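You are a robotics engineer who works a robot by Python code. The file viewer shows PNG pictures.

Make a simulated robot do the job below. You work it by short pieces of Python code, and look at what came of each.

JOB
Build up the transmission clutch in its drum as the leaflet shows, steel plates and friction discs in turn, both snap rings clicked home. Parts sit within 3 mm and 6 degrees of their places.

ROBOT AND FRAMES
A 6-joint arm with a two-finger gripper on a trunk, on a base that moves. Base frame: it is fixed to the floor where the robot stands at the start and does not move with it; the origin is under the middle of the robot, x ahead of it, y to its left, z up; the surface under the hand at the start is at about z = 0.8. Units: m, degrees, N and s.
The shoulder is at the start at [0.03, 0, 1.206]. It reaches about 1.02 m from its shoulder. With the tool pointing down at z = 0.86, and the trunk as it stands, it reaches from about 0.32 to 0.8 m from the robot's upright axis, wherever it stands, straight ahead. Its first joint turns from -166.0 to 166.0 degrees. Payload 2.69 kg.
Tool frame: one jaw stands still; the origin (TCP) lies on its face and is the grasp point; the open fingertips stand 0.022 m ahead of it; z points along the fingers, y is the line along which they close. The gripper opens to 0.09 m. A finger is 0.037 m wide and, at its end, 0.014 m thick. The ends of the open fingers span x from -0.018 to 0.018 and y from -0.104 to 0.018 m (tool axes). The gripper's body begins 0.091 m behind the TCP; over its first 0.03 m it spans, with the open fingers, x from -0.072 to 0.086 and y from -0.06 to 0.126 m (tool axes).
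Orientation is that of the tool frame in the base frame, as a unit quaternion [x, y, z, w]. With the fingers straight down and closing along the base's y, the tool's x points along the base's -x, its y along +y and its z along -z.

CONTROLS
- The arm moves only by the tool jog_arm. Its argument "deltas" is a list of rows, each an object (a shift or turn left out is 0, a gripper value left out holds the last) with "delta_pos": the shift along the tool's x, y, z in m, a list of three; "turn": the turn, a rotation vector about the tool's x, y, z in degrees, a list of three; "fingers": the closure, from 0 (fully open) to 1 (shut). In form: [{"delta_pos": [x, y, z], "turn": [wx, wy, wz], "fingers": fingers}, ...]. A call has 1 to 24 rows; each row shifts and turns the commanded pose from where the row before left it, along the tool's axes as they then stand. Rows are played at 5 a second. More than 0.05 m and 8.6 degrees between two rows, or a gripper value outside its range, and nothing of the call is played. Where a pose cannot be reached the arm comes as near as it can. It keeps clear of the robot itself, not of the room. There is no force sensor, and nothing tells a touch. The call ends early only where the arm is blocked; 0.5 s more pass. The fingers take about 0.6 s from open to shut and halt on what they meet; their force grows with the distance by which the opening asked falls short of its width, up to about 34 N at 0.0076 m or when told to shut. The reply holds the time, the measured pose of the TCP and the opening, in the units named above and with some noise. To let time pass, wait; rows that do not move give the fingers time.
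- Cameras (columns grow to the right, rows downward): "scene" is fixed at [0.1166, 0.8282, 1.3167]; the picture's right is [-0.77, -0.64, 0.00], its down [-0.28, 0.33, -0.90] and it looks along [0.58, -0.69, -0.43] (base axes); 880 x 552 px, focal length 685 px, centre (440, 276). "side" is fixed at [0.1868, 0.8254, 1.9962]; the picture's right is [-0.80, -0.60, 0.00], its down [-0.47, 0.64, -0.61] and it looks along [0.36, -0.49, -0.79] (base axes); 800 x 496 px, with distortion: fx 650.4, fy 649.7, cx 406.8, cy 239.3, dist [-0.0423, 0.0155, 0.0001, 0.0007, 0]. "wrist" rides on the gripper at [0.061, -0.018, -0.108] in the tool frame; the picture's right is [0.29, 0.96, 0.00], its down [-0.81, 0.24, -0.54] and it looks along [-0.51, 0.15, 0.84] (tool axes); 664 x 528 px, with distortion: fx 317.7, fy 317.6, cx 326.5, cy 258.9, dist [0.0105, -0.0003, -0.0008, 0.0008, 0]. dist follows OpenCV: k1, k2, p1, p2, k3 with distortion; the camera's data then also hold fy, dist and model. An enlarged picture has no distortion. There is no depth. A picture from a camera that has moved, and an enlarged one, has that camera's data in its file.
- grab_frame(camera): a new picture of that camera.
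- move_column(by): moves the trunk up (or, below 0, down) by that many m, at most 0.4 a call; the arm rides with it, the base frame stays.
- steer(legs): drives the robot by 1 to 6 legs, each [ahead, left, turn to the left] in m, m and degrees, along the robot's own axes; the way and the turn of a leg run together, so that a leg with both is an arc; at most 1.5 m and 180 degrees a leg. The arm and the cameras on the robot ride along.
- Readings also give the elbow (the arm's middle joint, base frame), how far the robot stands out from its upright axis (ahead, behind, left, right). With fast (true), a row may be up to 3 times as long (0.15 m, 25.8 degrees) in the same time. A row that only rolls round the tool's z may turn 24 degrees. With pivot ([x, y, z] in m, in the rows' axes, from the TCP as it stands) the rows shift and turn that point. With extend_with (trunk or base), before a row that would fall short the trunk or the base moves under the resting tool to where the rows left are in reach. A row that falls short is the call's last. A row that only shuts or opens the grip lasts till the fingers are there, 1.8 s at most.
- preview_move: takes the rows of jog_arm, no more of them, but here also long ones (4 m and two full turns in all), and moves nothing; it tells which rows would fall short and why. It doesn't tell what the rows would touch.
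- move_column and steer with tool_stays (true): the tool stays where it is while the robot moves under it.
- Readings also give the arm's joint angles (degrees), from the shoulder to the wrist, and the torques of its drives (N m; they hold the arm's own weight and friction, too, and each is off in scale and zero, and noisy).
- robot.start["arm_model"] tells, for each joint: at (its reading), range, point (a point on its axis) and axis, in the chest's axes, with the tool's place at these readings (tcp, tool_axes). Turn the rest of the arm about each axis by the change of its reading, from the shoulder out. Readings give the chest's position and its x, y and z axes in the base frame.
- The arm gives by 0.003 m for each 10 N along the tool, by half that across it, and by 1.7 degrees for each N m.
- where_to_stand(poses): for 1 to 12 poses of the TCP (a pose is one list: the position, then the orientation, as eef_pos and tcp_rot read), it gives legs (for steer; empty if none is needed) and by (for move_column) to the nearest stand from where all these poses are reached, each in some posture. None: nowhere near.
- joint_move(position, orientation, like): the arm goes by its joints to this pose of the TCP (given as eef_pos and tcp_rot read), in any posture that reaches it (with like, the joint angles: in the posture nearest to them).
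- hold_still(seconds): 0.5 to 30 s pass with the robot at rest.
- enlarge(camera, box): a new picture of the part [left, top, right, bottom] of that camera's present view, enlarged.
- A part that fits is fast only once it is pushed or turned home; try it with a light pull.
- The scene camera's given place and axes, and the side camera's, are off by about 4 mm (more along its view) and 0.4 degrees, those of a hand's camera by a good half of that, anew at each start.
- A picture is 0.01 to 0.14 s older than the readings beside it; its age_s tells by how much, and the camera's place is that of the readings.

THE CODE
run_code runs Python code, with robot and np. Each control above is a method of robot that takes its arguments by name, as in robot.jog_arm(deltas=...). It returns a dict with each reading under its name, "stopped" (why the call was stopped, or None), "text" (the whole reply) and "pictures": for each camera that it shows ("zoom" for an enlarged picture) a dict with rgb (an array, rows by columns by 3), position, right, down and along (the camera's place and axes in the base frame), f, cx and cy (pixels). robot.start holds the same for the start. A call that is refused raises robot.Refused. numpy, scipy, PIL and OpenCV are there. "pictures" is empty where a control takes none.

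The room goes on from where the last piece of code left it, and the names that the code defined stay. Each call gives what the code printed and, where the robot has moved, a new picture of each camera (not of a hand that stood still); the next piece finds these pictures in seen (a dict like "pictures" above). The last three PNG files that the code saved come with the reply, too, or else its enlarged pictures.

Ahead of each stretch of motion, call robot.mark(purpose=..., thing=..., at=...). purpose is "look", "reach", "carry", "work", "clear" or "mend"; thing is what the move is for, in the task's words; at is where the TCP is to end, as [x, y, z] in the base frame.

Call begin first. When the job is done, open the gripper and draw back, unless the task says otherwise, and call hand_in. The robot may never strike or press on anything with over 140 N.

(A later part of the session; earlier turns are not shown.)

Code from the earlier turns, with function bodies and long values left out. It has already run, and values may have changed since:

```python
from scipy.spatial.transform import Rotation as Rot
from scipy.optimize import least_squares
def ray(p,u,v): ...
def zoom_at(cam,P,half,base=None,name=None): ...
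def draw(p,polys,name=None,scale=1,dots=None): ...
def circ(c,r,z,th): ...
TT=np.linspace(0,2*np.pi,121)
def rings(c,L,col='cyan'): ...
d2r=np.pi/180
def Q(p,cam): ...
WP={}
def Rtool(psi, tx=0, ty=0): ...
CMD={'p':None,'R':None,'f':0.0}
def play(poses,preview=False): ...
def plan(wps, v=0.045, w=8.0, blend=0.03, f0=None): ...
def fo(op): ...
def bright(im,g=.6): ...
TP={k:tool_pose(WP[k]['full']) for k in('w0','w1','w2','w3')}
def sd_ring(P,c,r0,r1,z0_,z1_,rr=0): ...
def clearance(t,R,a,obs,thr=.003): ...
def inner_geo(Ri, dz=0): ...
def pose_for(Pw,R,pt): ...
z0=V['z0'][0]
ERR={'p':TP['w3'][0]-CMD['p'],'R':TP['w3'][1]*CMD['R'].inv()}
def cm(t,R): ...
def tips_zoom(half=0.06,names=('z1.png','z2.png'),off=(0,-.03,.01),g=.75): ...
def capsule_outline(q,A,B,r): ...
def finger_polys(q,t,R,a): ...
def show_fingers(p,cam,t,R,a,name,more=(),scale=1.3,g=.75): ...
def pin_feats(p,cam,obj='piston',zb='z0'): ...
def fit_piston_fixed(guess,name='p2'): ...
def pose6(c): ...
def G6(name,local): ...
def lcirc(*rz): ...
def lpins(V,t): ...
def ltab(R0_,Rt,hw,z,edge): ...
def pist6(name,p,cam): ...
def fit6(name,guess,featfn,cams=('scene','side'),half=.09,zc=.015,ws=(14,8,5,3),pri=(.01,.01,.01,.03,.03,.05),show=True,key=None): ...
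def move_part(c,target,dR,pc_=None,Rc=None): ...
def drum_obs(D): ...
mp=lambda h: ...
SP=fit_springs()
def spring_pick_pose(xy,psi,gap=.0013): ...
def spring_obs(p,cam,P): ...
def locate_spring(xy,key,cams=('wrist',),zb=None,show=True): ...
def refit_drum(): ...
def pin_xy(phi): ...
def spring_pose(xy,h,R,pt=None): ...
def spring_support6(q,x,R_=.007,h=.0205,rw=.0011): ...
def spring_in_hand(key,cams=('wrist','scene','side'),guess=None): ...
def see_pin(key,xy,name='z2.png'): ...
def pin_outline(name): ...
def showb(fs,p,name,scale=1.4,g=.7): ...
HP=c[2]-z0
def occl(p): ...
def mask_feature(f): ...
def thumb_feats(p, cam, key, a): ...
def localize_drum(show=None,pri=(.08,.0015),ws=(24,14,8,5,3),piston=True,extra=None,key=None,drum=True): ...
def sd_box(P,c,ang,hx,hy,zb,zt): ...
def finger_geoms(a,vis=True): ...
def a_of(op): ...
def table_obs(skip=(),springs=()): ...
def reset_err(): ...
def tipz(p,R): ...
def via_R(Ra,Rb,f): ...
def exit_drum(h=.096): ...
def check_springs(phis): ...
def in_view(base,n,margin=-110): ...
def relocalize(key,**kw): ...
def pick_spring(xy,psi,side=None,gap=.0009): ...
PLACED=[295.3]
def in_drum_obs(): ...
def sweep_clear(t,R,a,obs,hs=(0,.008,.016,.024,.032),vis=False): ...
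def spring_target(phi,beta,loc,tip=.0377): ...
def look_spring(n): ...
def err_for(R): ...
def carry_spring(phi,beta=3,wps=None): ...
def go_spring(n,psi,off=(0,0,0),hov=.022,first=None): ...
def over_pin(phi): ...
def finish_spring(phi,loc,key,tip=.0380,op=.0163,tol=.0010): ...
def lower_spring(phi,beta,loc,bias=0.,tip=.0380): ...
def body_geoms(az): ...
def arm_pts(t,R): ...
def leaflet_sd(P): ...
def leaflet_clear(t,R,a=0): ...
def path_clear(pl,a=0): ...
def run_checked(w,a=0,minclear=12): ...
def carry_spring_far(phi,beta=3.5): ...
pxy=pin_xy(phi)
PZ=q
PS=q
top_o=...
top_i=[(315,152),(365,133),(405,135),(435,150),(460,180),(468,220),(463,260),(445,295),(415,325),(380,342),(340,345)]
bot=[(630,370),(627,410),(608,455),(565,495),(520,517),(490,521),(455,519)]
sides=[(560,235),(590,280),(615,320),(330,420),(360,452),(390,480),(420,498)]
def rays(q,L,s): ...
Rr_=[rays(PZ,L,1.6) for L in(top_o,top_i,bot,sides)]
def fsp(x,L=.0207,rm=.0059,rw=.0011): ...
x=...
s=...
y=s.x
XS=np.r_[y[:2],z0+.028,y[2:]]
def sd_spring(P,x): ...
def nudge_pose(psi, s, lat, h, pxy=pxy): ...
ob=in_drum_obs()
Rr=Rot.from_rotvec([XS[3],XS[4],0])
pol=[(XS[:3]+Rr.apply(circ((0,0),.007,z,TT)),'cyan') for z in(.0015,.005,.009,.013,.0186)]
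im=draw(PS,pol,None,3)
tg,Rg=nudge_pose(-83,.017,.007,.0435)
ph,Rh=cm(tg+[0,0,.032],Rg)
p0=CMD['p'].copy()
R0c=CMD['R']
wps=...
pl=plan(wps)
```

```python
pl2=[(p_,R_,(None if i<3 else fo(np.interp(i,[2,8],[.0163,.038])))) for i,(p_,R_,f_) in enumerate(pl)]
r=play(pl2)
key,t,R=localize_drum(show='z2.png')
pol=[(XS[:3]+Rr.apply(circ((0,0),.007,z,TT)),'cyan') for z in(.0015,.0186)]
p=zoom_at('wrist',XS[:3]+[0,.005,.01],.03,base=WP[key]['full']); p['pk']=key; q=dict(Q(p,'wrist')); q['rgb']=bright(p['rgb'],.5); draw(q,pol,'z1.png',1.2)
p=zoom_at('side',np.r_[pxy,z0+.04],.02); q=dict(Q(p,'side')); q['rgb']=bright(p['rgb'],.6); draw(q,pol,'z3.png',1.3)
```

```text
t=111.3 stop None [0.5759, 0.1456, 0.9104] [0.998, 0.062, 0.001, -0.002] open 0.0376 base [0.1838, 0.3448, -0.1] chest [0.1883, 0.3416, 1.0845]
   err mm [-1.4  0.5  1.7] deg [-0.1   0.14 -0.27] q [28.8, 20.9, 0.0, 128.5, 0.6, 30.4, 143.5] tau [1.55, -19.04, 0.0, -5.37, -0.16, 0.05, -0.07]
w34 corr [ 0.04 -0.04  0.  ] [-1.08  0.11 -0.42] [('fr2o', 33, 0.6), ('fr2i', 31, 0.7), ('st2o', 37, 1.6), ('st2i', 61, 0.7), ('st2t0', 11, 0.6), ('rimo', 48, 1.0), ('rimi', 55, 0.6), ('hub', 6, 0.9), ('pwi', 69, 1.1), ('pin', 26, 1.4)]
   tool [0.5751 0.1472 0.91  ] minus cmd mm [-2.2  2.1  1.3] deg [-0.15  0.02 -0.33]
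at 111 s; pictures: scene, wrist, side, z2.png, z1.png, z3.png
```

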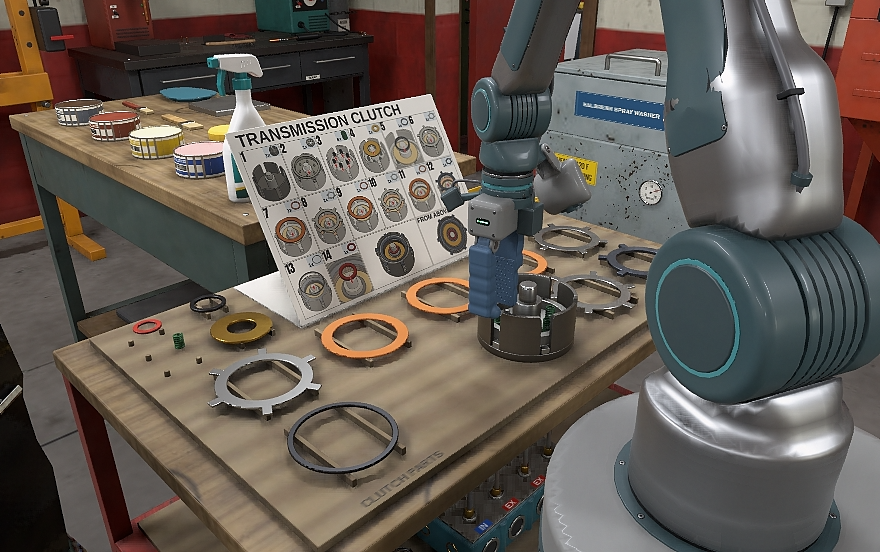

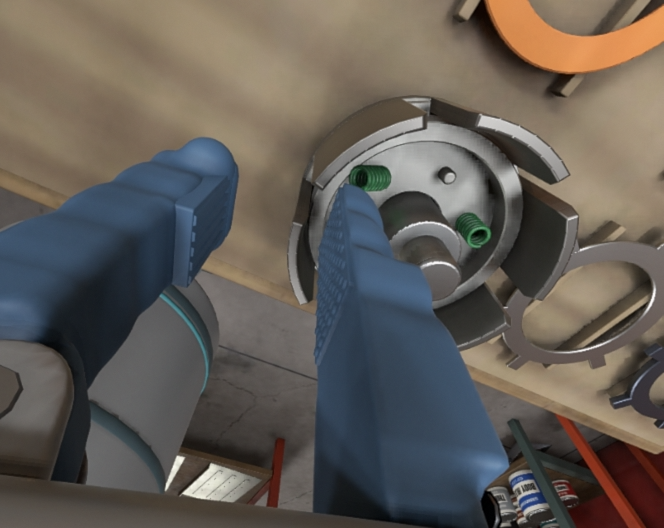

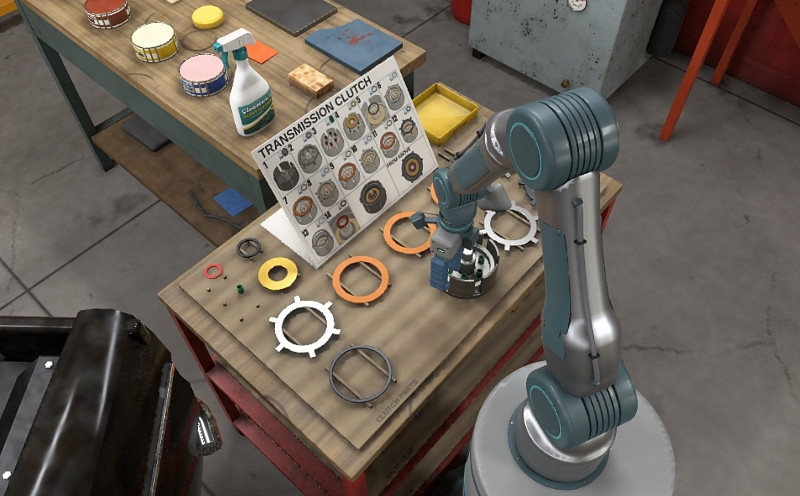

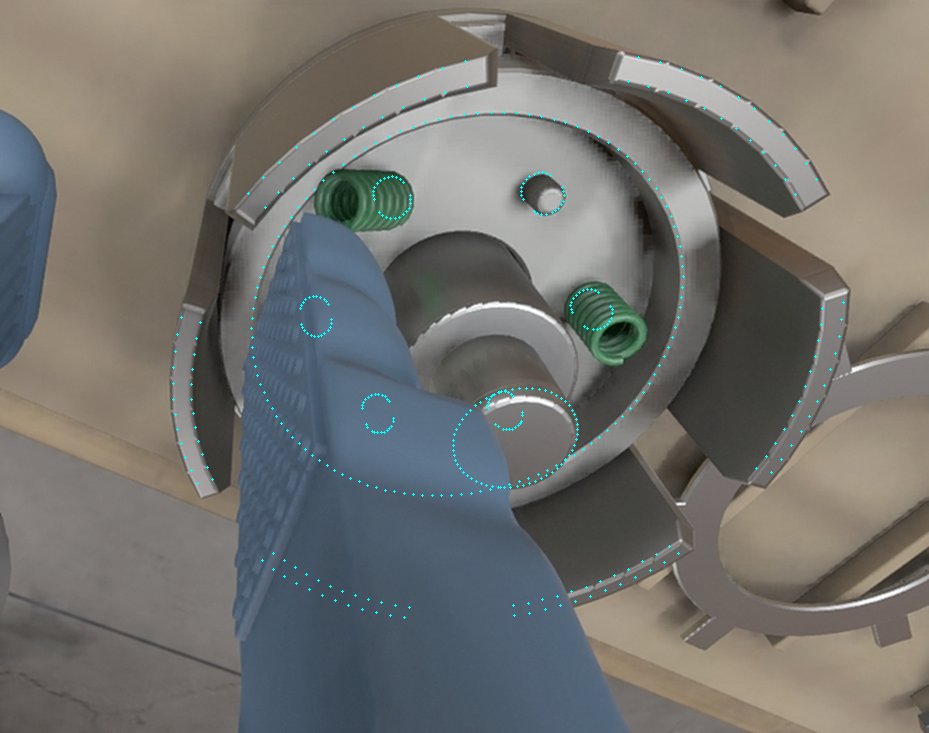

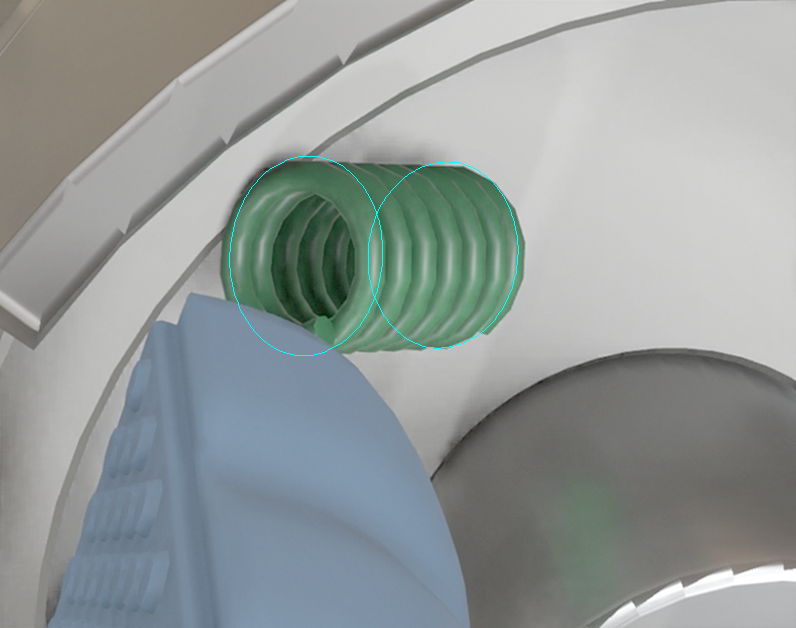

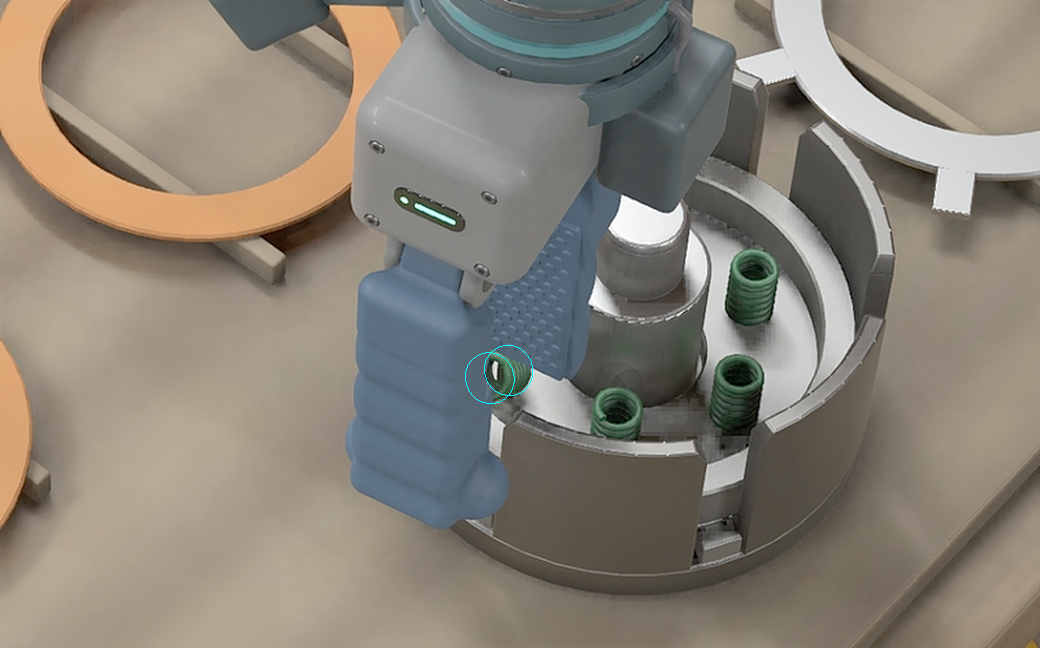

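```python
tg,Rg=nudge_pose(-83,.0175,.0065,.0437); p1,R1=cm(tg,Rg); H=CMD['p'][2]-p1[2]
r=play([(p1+[0,0,H-.002],R1,None),(p1+[0,0,H*.65],R1,None),(p1+[0,0,H*.35],R1,None),(p1+[0,0,H*.1],R1,None),(p1,R1,None)])
key,t,R=localize_drum(show='z2.png'); print((t-tg)*1000,tipz(t,R),clearance(t,R,a_of(.038),ob,.005))
def look_tilt(key,cams=('wrist','scene')):
    pol=[(XS[:3]+Rot.from_rotvec([XS[3],XS[4],0]).apply(circ((0,0),.007,z,TT)),'cyan') for z in(.0015,.0186)]+rings(pxy,[(.007,z0+HP+.011),(.007,z0+HP+.0295)],'red')
    p=zoom_at('wrist',XS[:3]+[0,.005,.01],.03,base=WP[key]['full']); p['pk']=key; q=dict(Q(p,'wrist')); q['rgb']=bright(p['rgb'],.5); draw(q,pol,'z1.png',1.2)
    p=zoom_at('scene',np.r_[pxy,z0+.04],.02); q=dict(Q(p,'scene')); q['rgb']=bright(p['rgb'],.6); draw(q,pol,'z3.png',1.3)
look_tilt(key)
```

```text
t=112.5 stop None [0.5743, 0.1476, 0.8778] [0.998, 0.062, -0.002, -0.001] open 0.0376 base [0.1838, 0.3448, -0.1] chest [0.1883, 0.3415, 1.0845]
   err mm [-2.7  2.5  0.6] deg [-0.05  0.26 -0.22] q [28.4, 25.1, 0.0, 129.1, -0.3, 26.0, 144.6] tau [1.38, -19.88, -0.13, -4.77, -0.05, -0.21, -0.04]
w35 corr [ 0.02 -0.   -0.02] [-1.09  0.87 -0.06] [('st2o', 13, 1.3), ('st2i', 29, 0.4), ('rimo', 49, 0.8), ('rimi', 51, 0.4), ('hub', 16, 2.4), ('pwi', 54, 1.4), ('pin', 29, 1.2)]
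   tool [0.5744 0.1482 0.8779] minus cmd mm [-2.6  3.   0.6] deg [-0.24  0.3  -0.26]
[-0.3536  0.908  -0.6445] 0.043062933684398286 {'fpad-wall': 1.3, 'fpad-s115': 4.7, 'fpad-tilted': 2.1, 'fbody-wall': 2.7, 'fbody-tilted': 2.0}
at 113 s; pictures: scene, wrist, side, z2.png, z1.png, z3.png
```

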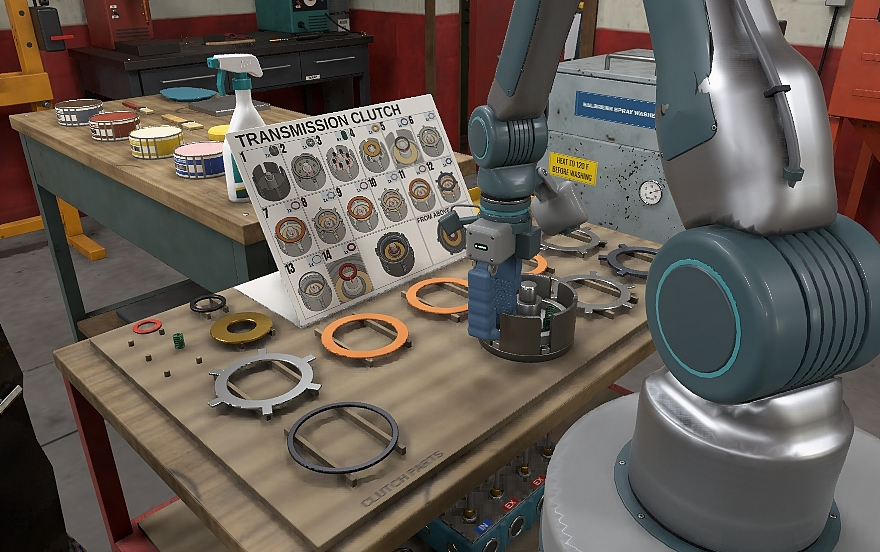

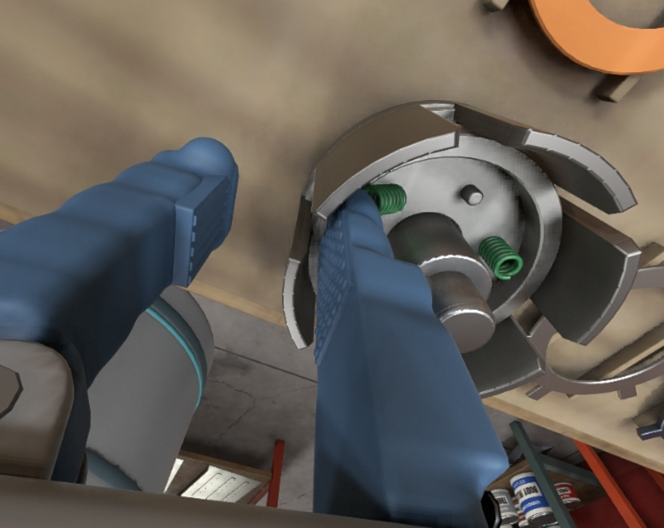

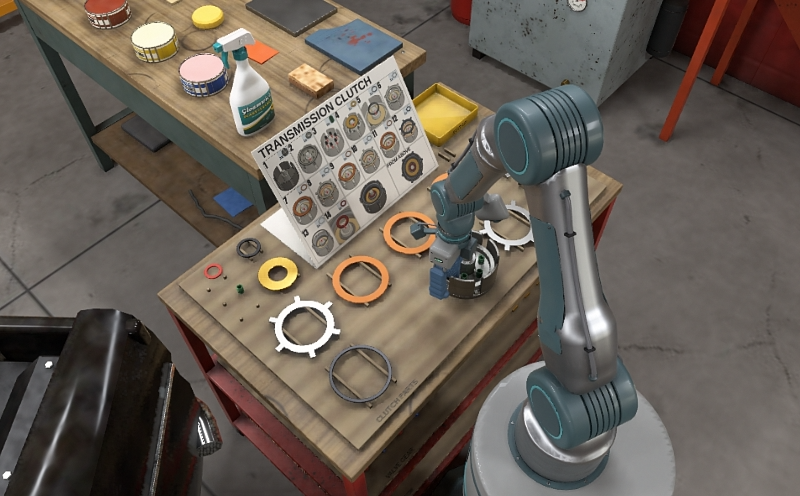

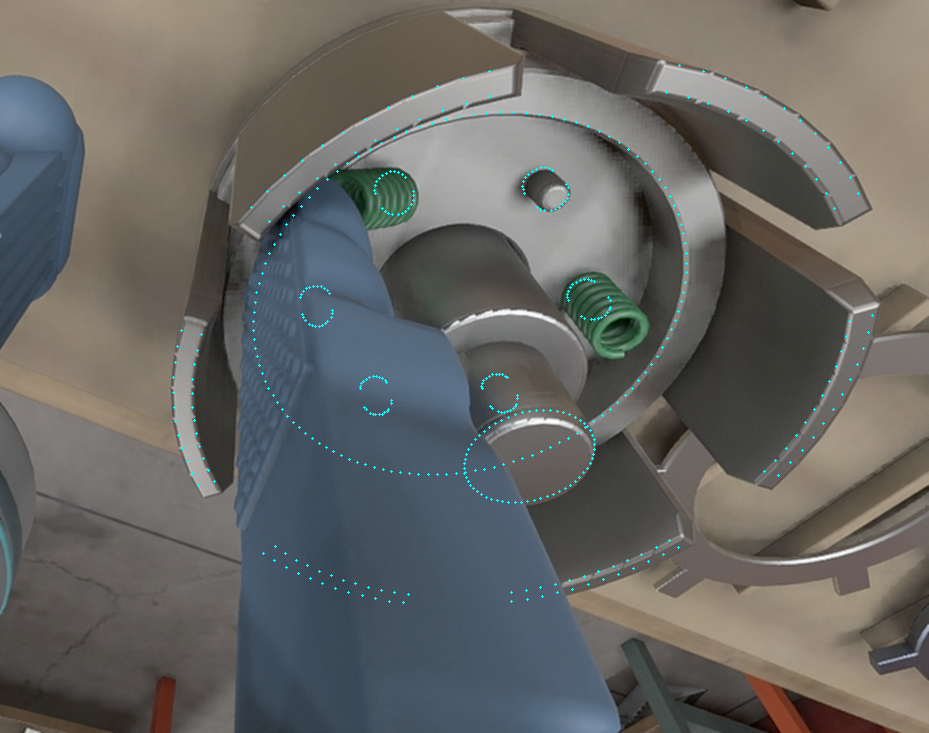

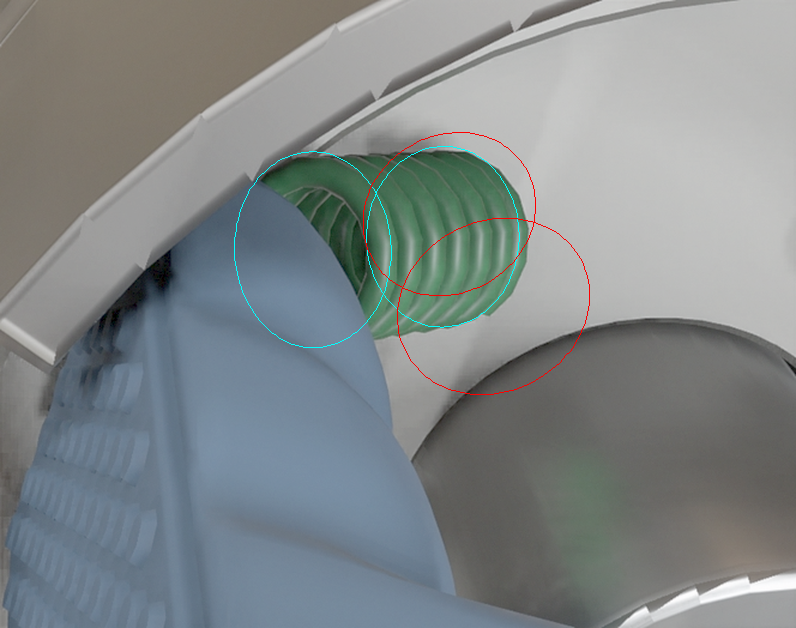

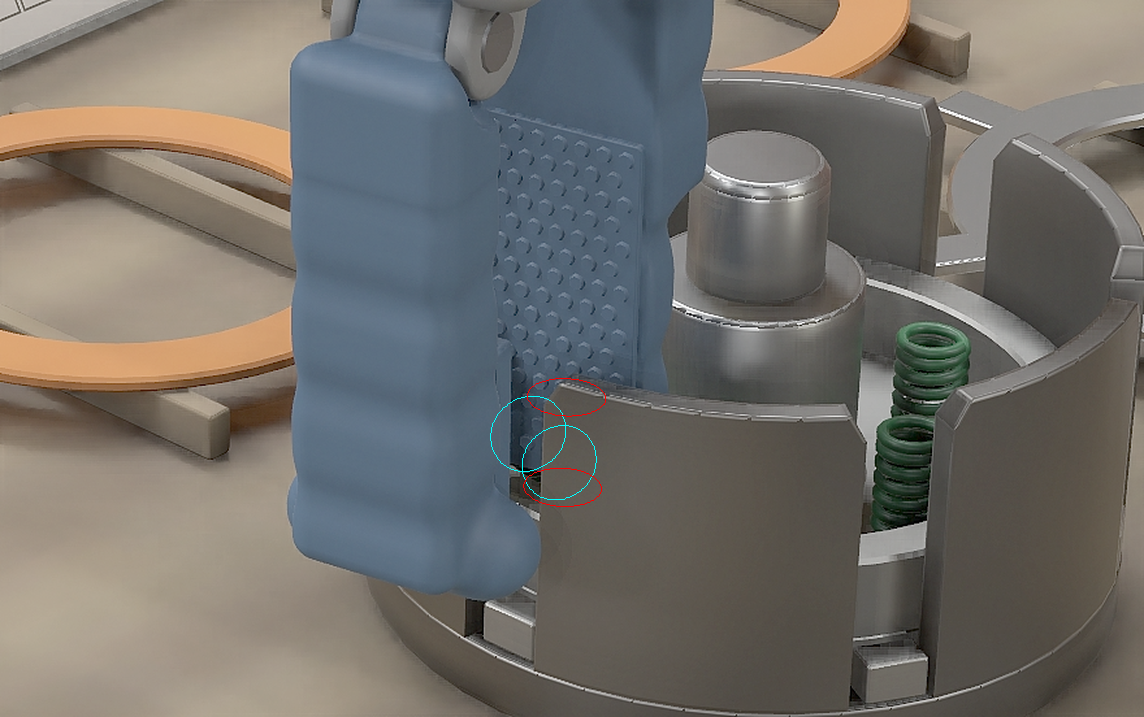

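```python
rows=[]
for s_,h_ in((.0155,.0431),(.013,.0433),(.011,.0437),(.009,.0441),(.007,.0445),(.005,.0448),(.004,.0449)):
    t_,R_=nudge_pose(-83,s_,.0068,h_); rows.append((t_-ERR['p'],CMD['R'],None))
robot.mark(purpose='mend',thing='tilted spring',at=[float(v) for v in t_])
r=play(rows); key,t,R=localize_drum(show='z2.png'); print((t-t_)*1000,tipz(t,R)); look_tilt(key)
```

```text
t=114.2 stop None [0.576, 0.1318, 0.8789] [0.998, 0.062, -0.002, -0.001] open 0.0376 base [0.1838, 0.3448, -0.1] chest [0.1883, 0.3415, 1.0845]
   err mm [-3.2  0.9 -0.2] deg [-0.05  0.26 -0.22] q [30.1, 25.5, 0.0, 127.5, -0.3, 27.0, 142.8] tau [1.97, -19.72, -0.14, -5.11, -0.23, -0.05, -0.08]
w36 corr [0.   0.01 0.  ] [-0.62  0.05  0.38] [('st2o', 23, 1.1), ('st2i', 45, 0.6), ('st2t0', 6, 1.0), ('rimo', 43, 1.0), ('rimi', 55, 1.0), ('hub', 6, 1.7), ('pwi', 81, 0.9), ('pin', 22, 1.4)]
   tool [0.5768 0.133  0.8804] minus cmd mm [-2.4  2.1  1.3] deg [-0.21  0.26 -0.17]
[ 0.2122 -0.9042  0.6907] 0.04559486431102244
at 114 s; pictures: scene, wrist, side, z2.png, z1.png, z3.png
```

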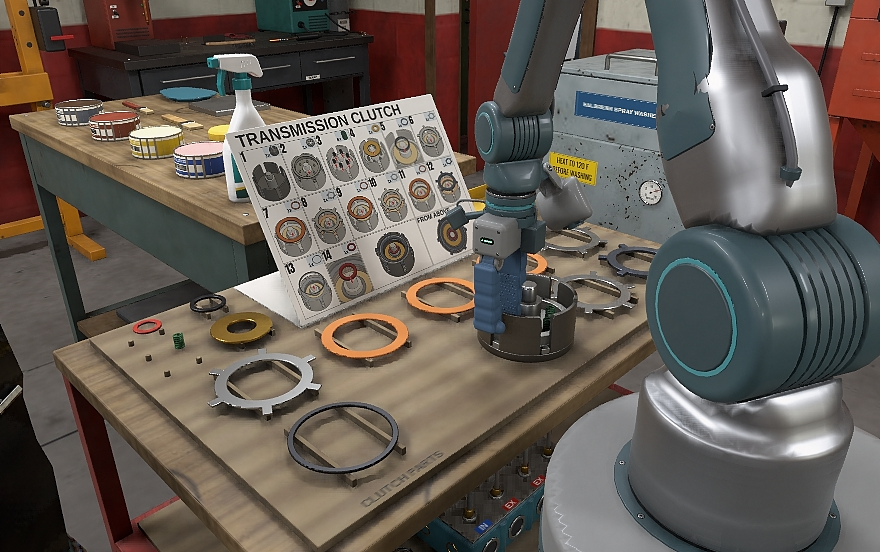

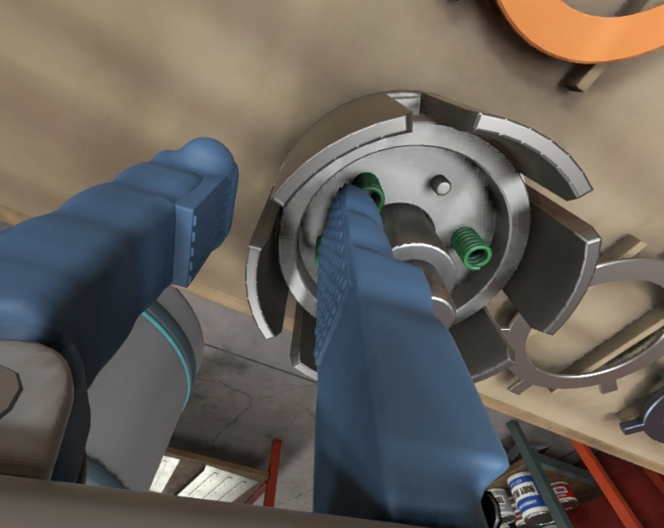

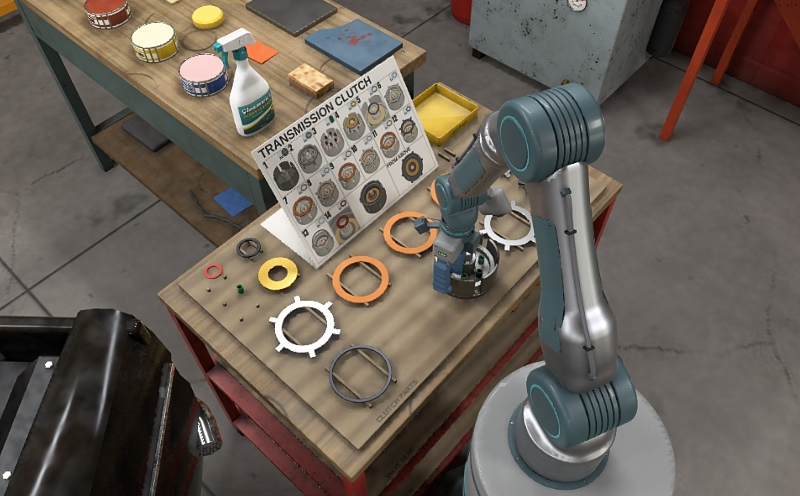

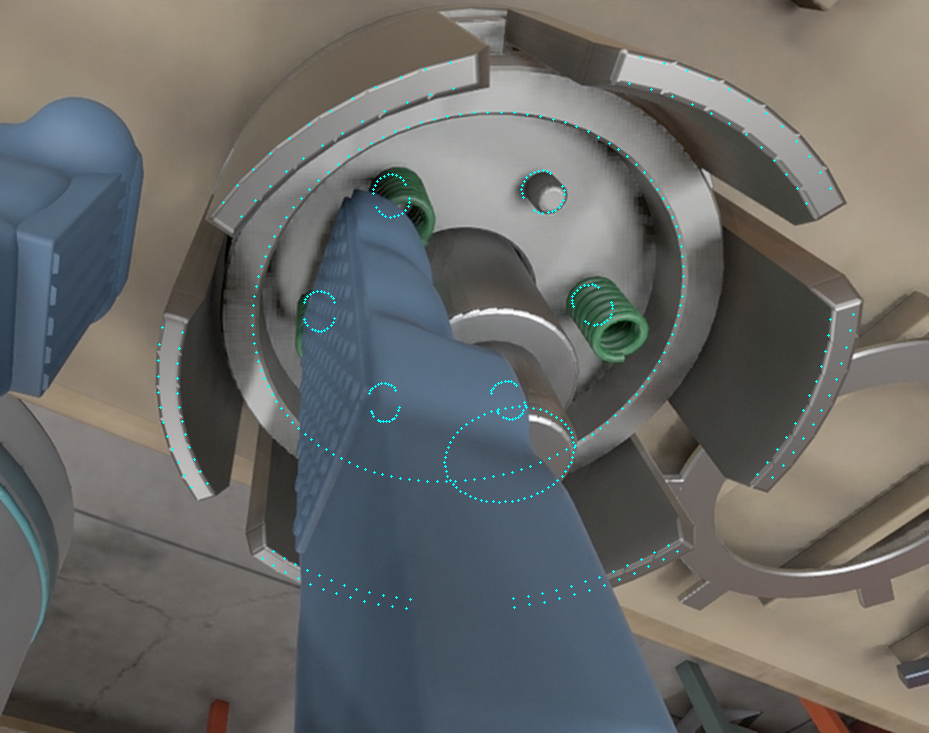

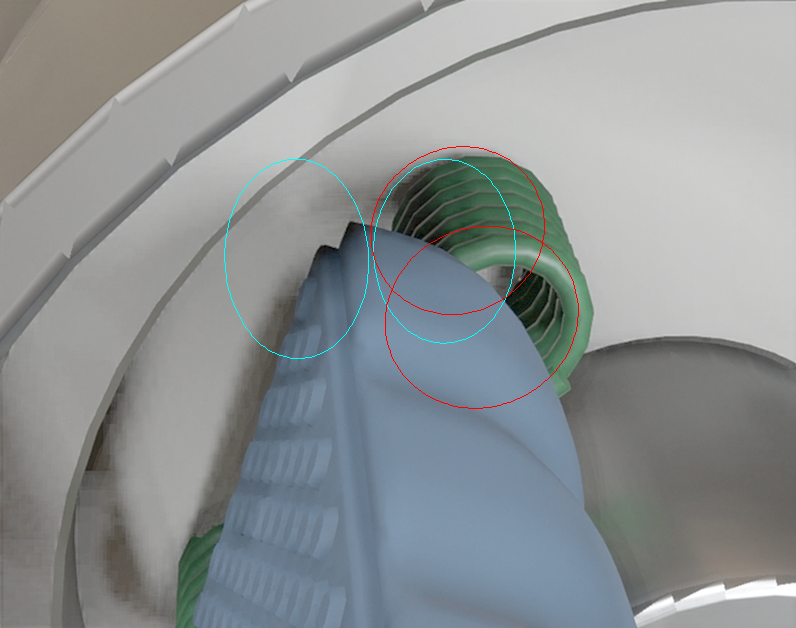

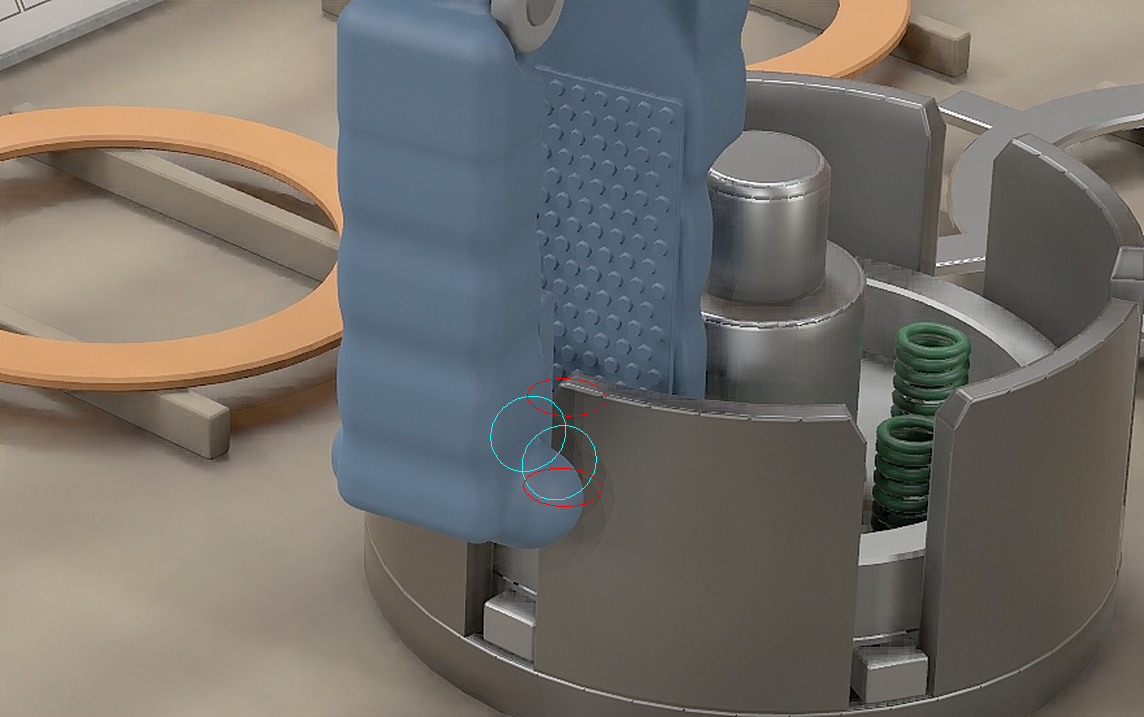

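```python
PLACED.append(55.3); SPT=np.array([-.0017,-.006,.0248])
w0=exit_drum(); w0=[(w0[0][0]+[0,.001,0],)+w0[0][1:],(w0[1][0]+[0,.006,0],)+w0[1][1:]]
tg,Rg=spring_pick_pose(SP['sp5'],0); print(sweep_clear(tg,Rg,a_of(.025),table_obs()))
err_for(Rg); ph,Rh=cm(tg+[0,0,.022],Rg); Ra=CMD['R']
robot.mark(purpose='reach',thing='spring',at=[float(v) for v in tg])
r=run_checked(w0+[(np.array([.76,.35,z0+.115]),via_R(Ra,Rh,.7),fo(.028)),(ph+[-.03,-.003,.03],Rh,fo(.025)),(ph+[0,0,.01],Rh,None,.03),(ph,Rh,None,.015)])
key,xy=look_spring('sp5'); check_springs(PLACED)
```

```text
{}
leaflet ((28, 'gray'), 0.724)
16 rows: every row is in reach
t=118.6 stop None [0.937, 0.4244, 0.8609] [0.709, 0.706, 0.0, 0.0] open 0.0243 base [0.1838, 0.3449, -0.1] chest [0.1912, 0.3439, 1.085]
   err mm [-0.2  1.2 -0. ] deg [-0.1   0.15 -0.34] q [-6.6, 60.9, 0.0, 57.8, -0.1, 61.1, 96.8] tau [1.7, -33.9, -0.02, -9.14, -0.14, 0.03, -0.09]
w37 corr [0.01 0.02 0.02] [-2.34  0.05 -0.11] [('st1i', 25, 0.7), ('goldo', 68, 0.4), ('goldi', 77, 0.6), ('redo', 120, 0.2), ('redi', 120, 0.2)]
minus cmd [-0.9817 -0.0856  1.1111]
spring ('wrist',) [0.928  0.4215 0.0069 0.0205] rms mm 0.14
vs map [-0.6434  0.1124]
at 119 s; pictures: scene, wrist, side, z3.png, z1.png, z2.png
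```

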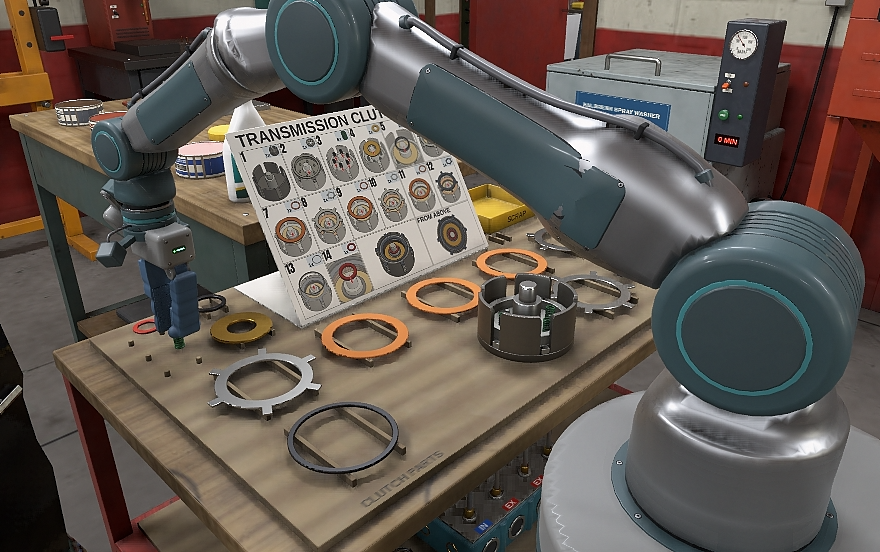

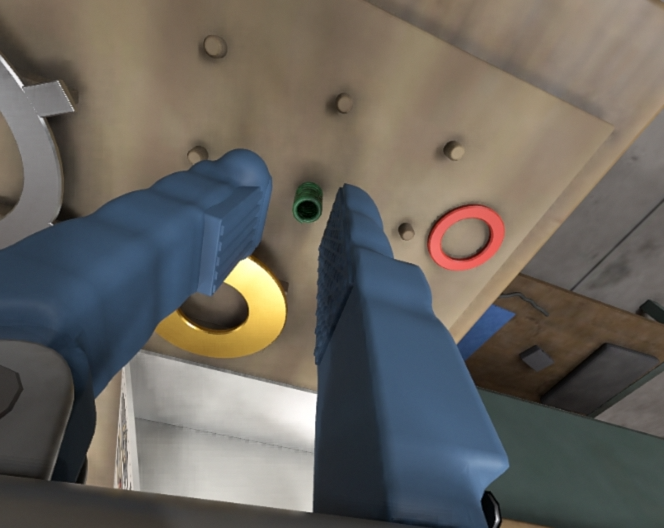

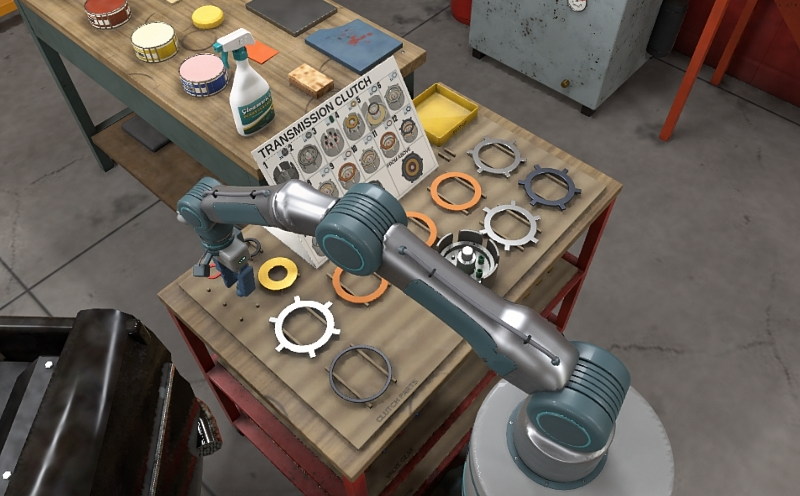

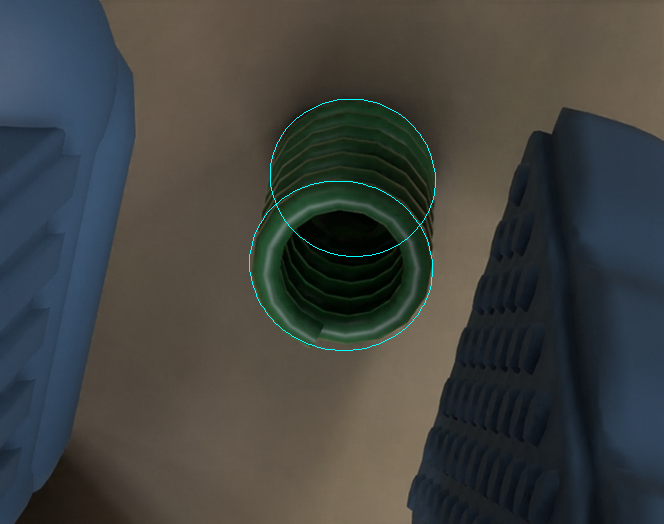

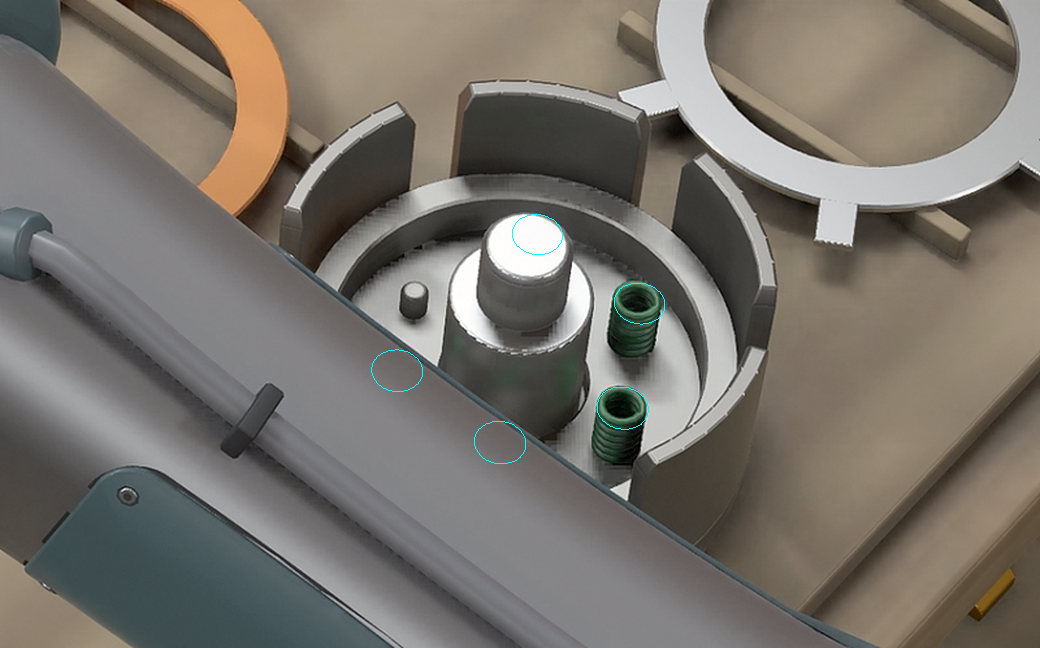

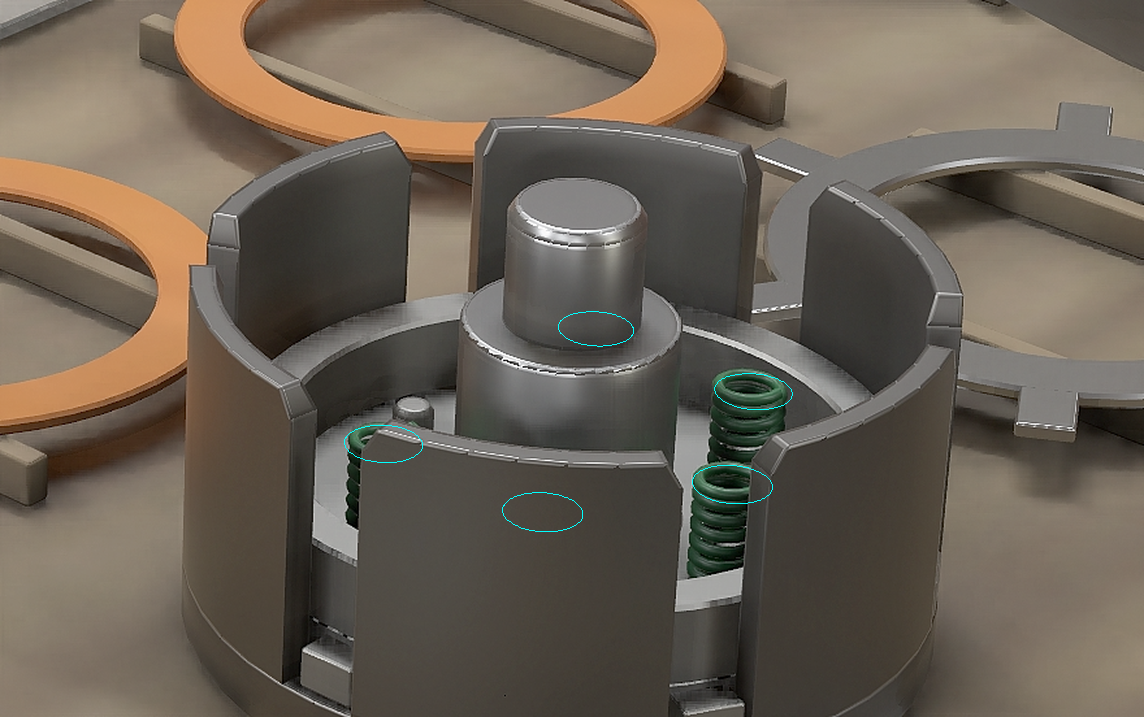

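```python
ok=pick_spring(xy,0,gap=.0007); print(ok)
if ok:
    phi=355.3; r=carry_spring_far(phi)
    if r is not None: loc=over_pin(phi)
```

```text
corr mm [ -1.5   0.1 -22.7]
t=120.7 stop None [0.9345, 0.4225, 0.8372] [0.706, 0.708, 0.001, 0.0] open 0.0125 base [0.1838, 0.3448, -0.1] chest [0.1912, 0.3438, 1.085]
   err mm [-1.2 -0.8 -1. ] deg [-0.12  0.13 -0.24] q [-6.5, 62.3, 0.0, 58.9, 0.1, 58.4, 96.1] tau [0.9, -33.63, -0.01, -8.56, -0.04, 0.0, -0.09]
True
leaflet ((28, 'gray'), 0.72)
19 rows: every row is in reach
t=125.6 stop None [0.6068, 0.0813, 0.9064] [1.0, -0.012, -0.001, 0.001] open 0.0125 base [0.1838, 0.3448, -0.1] chest [0.1891, 0.341, 1.0853]
   err mm [-1.6  1.9 -0.5] deg [-0.21  0.27 -0.28] q [33.6, 26.8, 0.0, 117.9, -0.2, 35.0, 147.8] tau [1.53, -21.62, -0.19, -6.32, -0.12, -0.11, -0.1]
w38 corr [-0.    0.01  0.03] [-0.75 -0.46  0.5 ] [('fr2o', 36, 0.3), ('fr2i', 25, 0.3), ('fr3o', 38, 0.2), ('fr3i', 37, 0.3), ('st2o', 25, 1.2), ('st2i', 57, 2.2), ('st2t0', 6, 0.3), ('st2t1', 8, 1.0), ('st2t2', 12, 1.6), ('rimo', 37, 1.2), ('rimi', 40, 1.3), ('hub', 32, 1.7), ('pwi', 38, 0.3), ('pin', 23, 0.2)]
   tool [0.607  0.0833 0.9076] minus cmd mm [-1.4  3.8  0.7] deg [-0.3   0.12 -0.39]
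skip scene
skip side
spring bottom [0.6054 0.0889 0.8827] h 68.2 in tool [-1.8 -5.7 24.9] tilt [-0.4 -1.5] in tool [-0.3  1.5  0. ] ['wrist']
spring-pin mm [-0.6801  1.9075]
0 {'fpad-hub': 1.5, 'fpad-pwall': 0.6, 'fbody-wall': 2.4, 'fbody-hub': 2.2, 'fbody-s295': 1.2, 'ttip-hub': 1.6, 'tbody-wall': 1.1} | open {'fpad-hub': 1.5, 'fpad-pwall': 0.6, 'fbody-wall': 2.4, 'fbody-hub': 2.2, 'fbody-s295': 1.2, 'tbody-wall': -0.9}
2 {'fpad-hub': 2.0, 'fpad-pwall': 0.6, 'fbody-wall': 1.5, 'fbody-hub': 2.7, 'fbody-s295': 1.2, 'ttip-hub': 1.1, 'tbody-wall': 1.1} | open {'fpad-hub': 2.0, 'fpad-pwall': 0.6, 'fbody-wall': 1.5, 'fbody-hub': 2.7, 'fbody-s295': 1.2, 'ttip-hub': 2.6, 'tbody-wall': -0.2}
4 {'fpad-hub': 2.4, 'fpad-pwall': 0.6, 'fbody-wall': 1.1, 'fbody-s295': 1.2, 'ttip-hub': 0.5, 'tbody-wall': 1.9} | open {'fpad-hub': 2.4, 'fpad-pwall': 0.6, 'fbody-wall': 1.1, 'fbody-s295': 1.2, 'ttip-hub': 1.9, 'tbody-wall': 0.3}
6 {'fpad-hub': 2.9, 'fpad-pwall': 0.6, 'fbody-wall': 0.6, 'fbody-s295': 1.2, 'ttip-hub': 0.0, 'tbody-wall': 2.7} | open {'fpad-hub': 2.9, 'fpad-pwall': 0.6, 'fbody-wall': 0.6, 'fbody-s295': 1.2, 'ttip-hub': 1.2, 'tbody-wall': 1.2}
at 126 s; pictures: scene, wrist, side, z2.png, z1.png
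```

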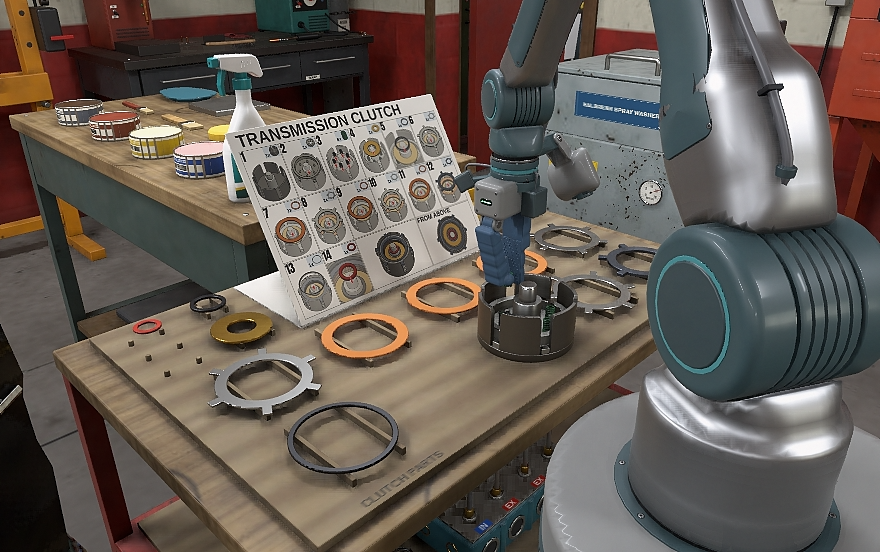

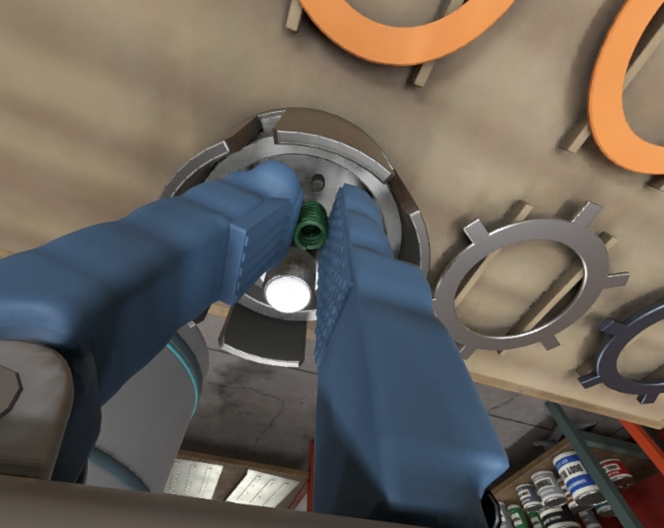

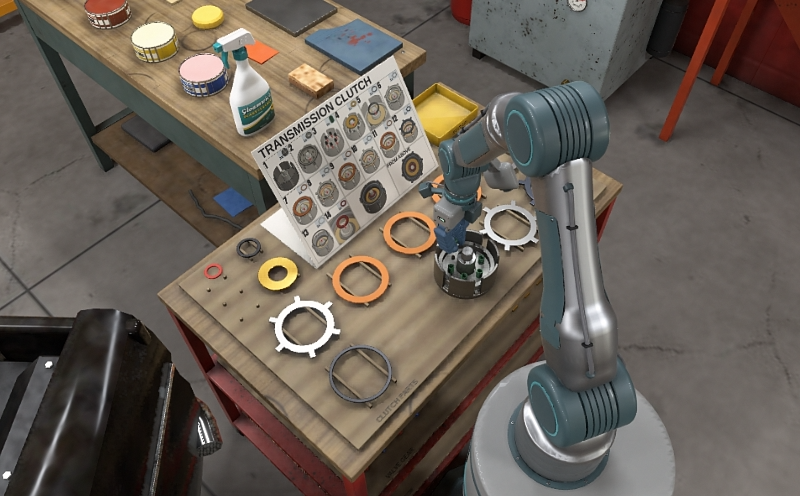

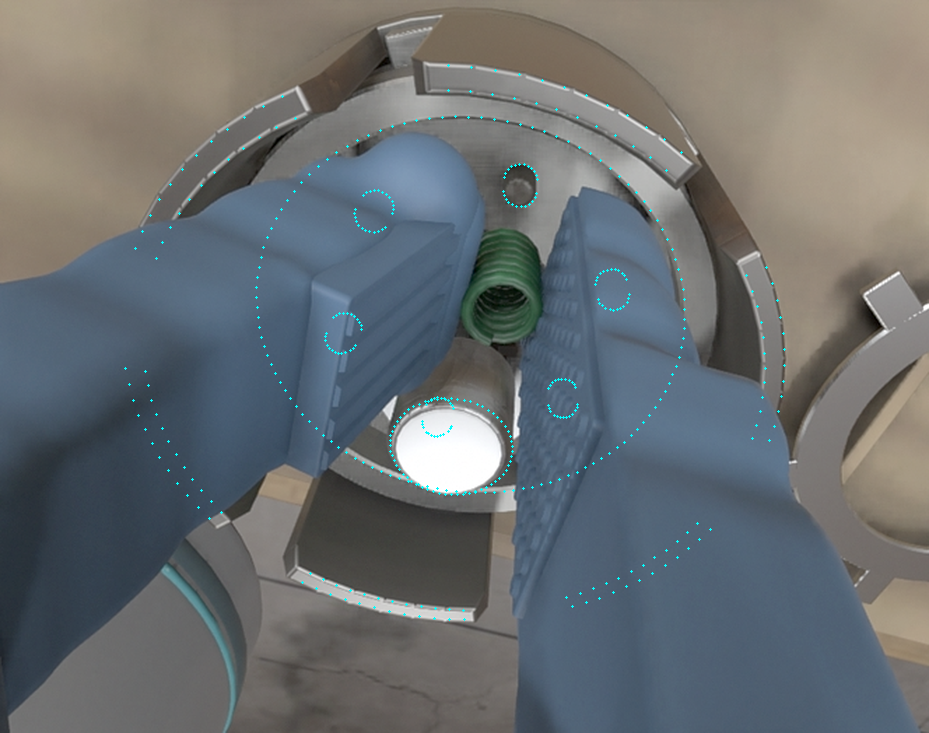

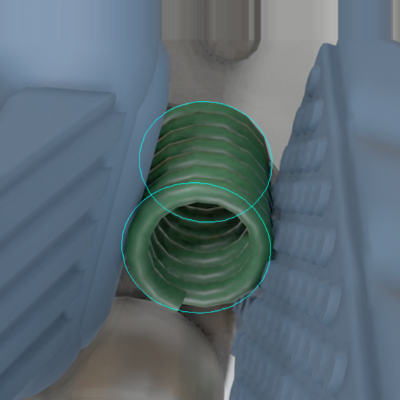

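```python
ERR['p']=np.array([-.0017,.0024,.0009]); pxy=pin_xy(phi)
tg,Rg=spring_target(phi,3.0,loc,.0376); robot.mark(purpose='carry',thing='spring',at=[float(v) for v in tg]); p1,R1=cm(tg,Rg); H=CMD['p'][2]-p1[2]
r=play([(p1+[0,0,H-.001],R1,None),(p1+[0,0,H*.72],R1,None),(p1+[0,0,H*.4],R1,None),(p1+[0,0,H*.12],R1,None),(p1,R1,None)])
key,t,R=localize_drum(show='z2.png'); xs=t+R.apply(loc); print('pin-spring',(pxy-xs[:2])*1000,'h',(xs[2]-z0)*1000,'tip',tipz(t,R))
def pin_view(key):
    p=zoom_at('wrist',np.r_[pxy,z0+.035],.018,base=WP[key]['full']); p['pk']=key; q=dict(Q(p,'wrist')); q['rgb']=bright(p['rgb'],.45); t,R=TP[key]; xs=t+R.apply(loc)
    draw(q,rings(pxy,[(.0037,z0+.022),(.0037,z0+.030),(.0025,z0+.031)],'red')+rings(xs[:2],[(.007,xs[2]+.001),(.007,xs[2]+.0195)]),'z1.png',1.4)
pin_view(key)
```

```text
t=127.0 stop None [0.6079, 0.0806, 0.8713] [1.0, -0.012, -0.001, 0.001] open 0.0125 base [0.1838, 0.3449, -0.1] chest [0.1892, 0.3409, 1.0853]
   err mm [-1.5  1.7 -0.2] deg [-0.42  0.23 -0.07] q [33.7, 30.9, 0.0, 118.3, -0.2, 30.6, 147.7] tau [1.69, -23.0, -0.29, -5.87, -0.12, -0.01, -0.11]
w39 corr [ 0.01 -0.01 -0.01] [-0.97  0.59 -0.22] [('st2o', 21, 1.5), ('st2i', 65, 0.7), ('st2t1', 8, 1.2), ('st2t2', 12, 0.7), ('rimo', 29, 0.3), ('rimi', 26, 0.5), ('hub', 34, 1.6), ('pwi', 11, 0.5)]
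   tool [0.6084 0.0812 0.8736] minus cmd mm [-1.   2.3  2.1] deg [-0.45  0.06 -0.11]
pin-spring [-0.6667  0.1718] h 34.18197584088078 tip 0.038790556745553095
at 127 s; pictures: scene, wrist, side, z2.png, z1.png
```

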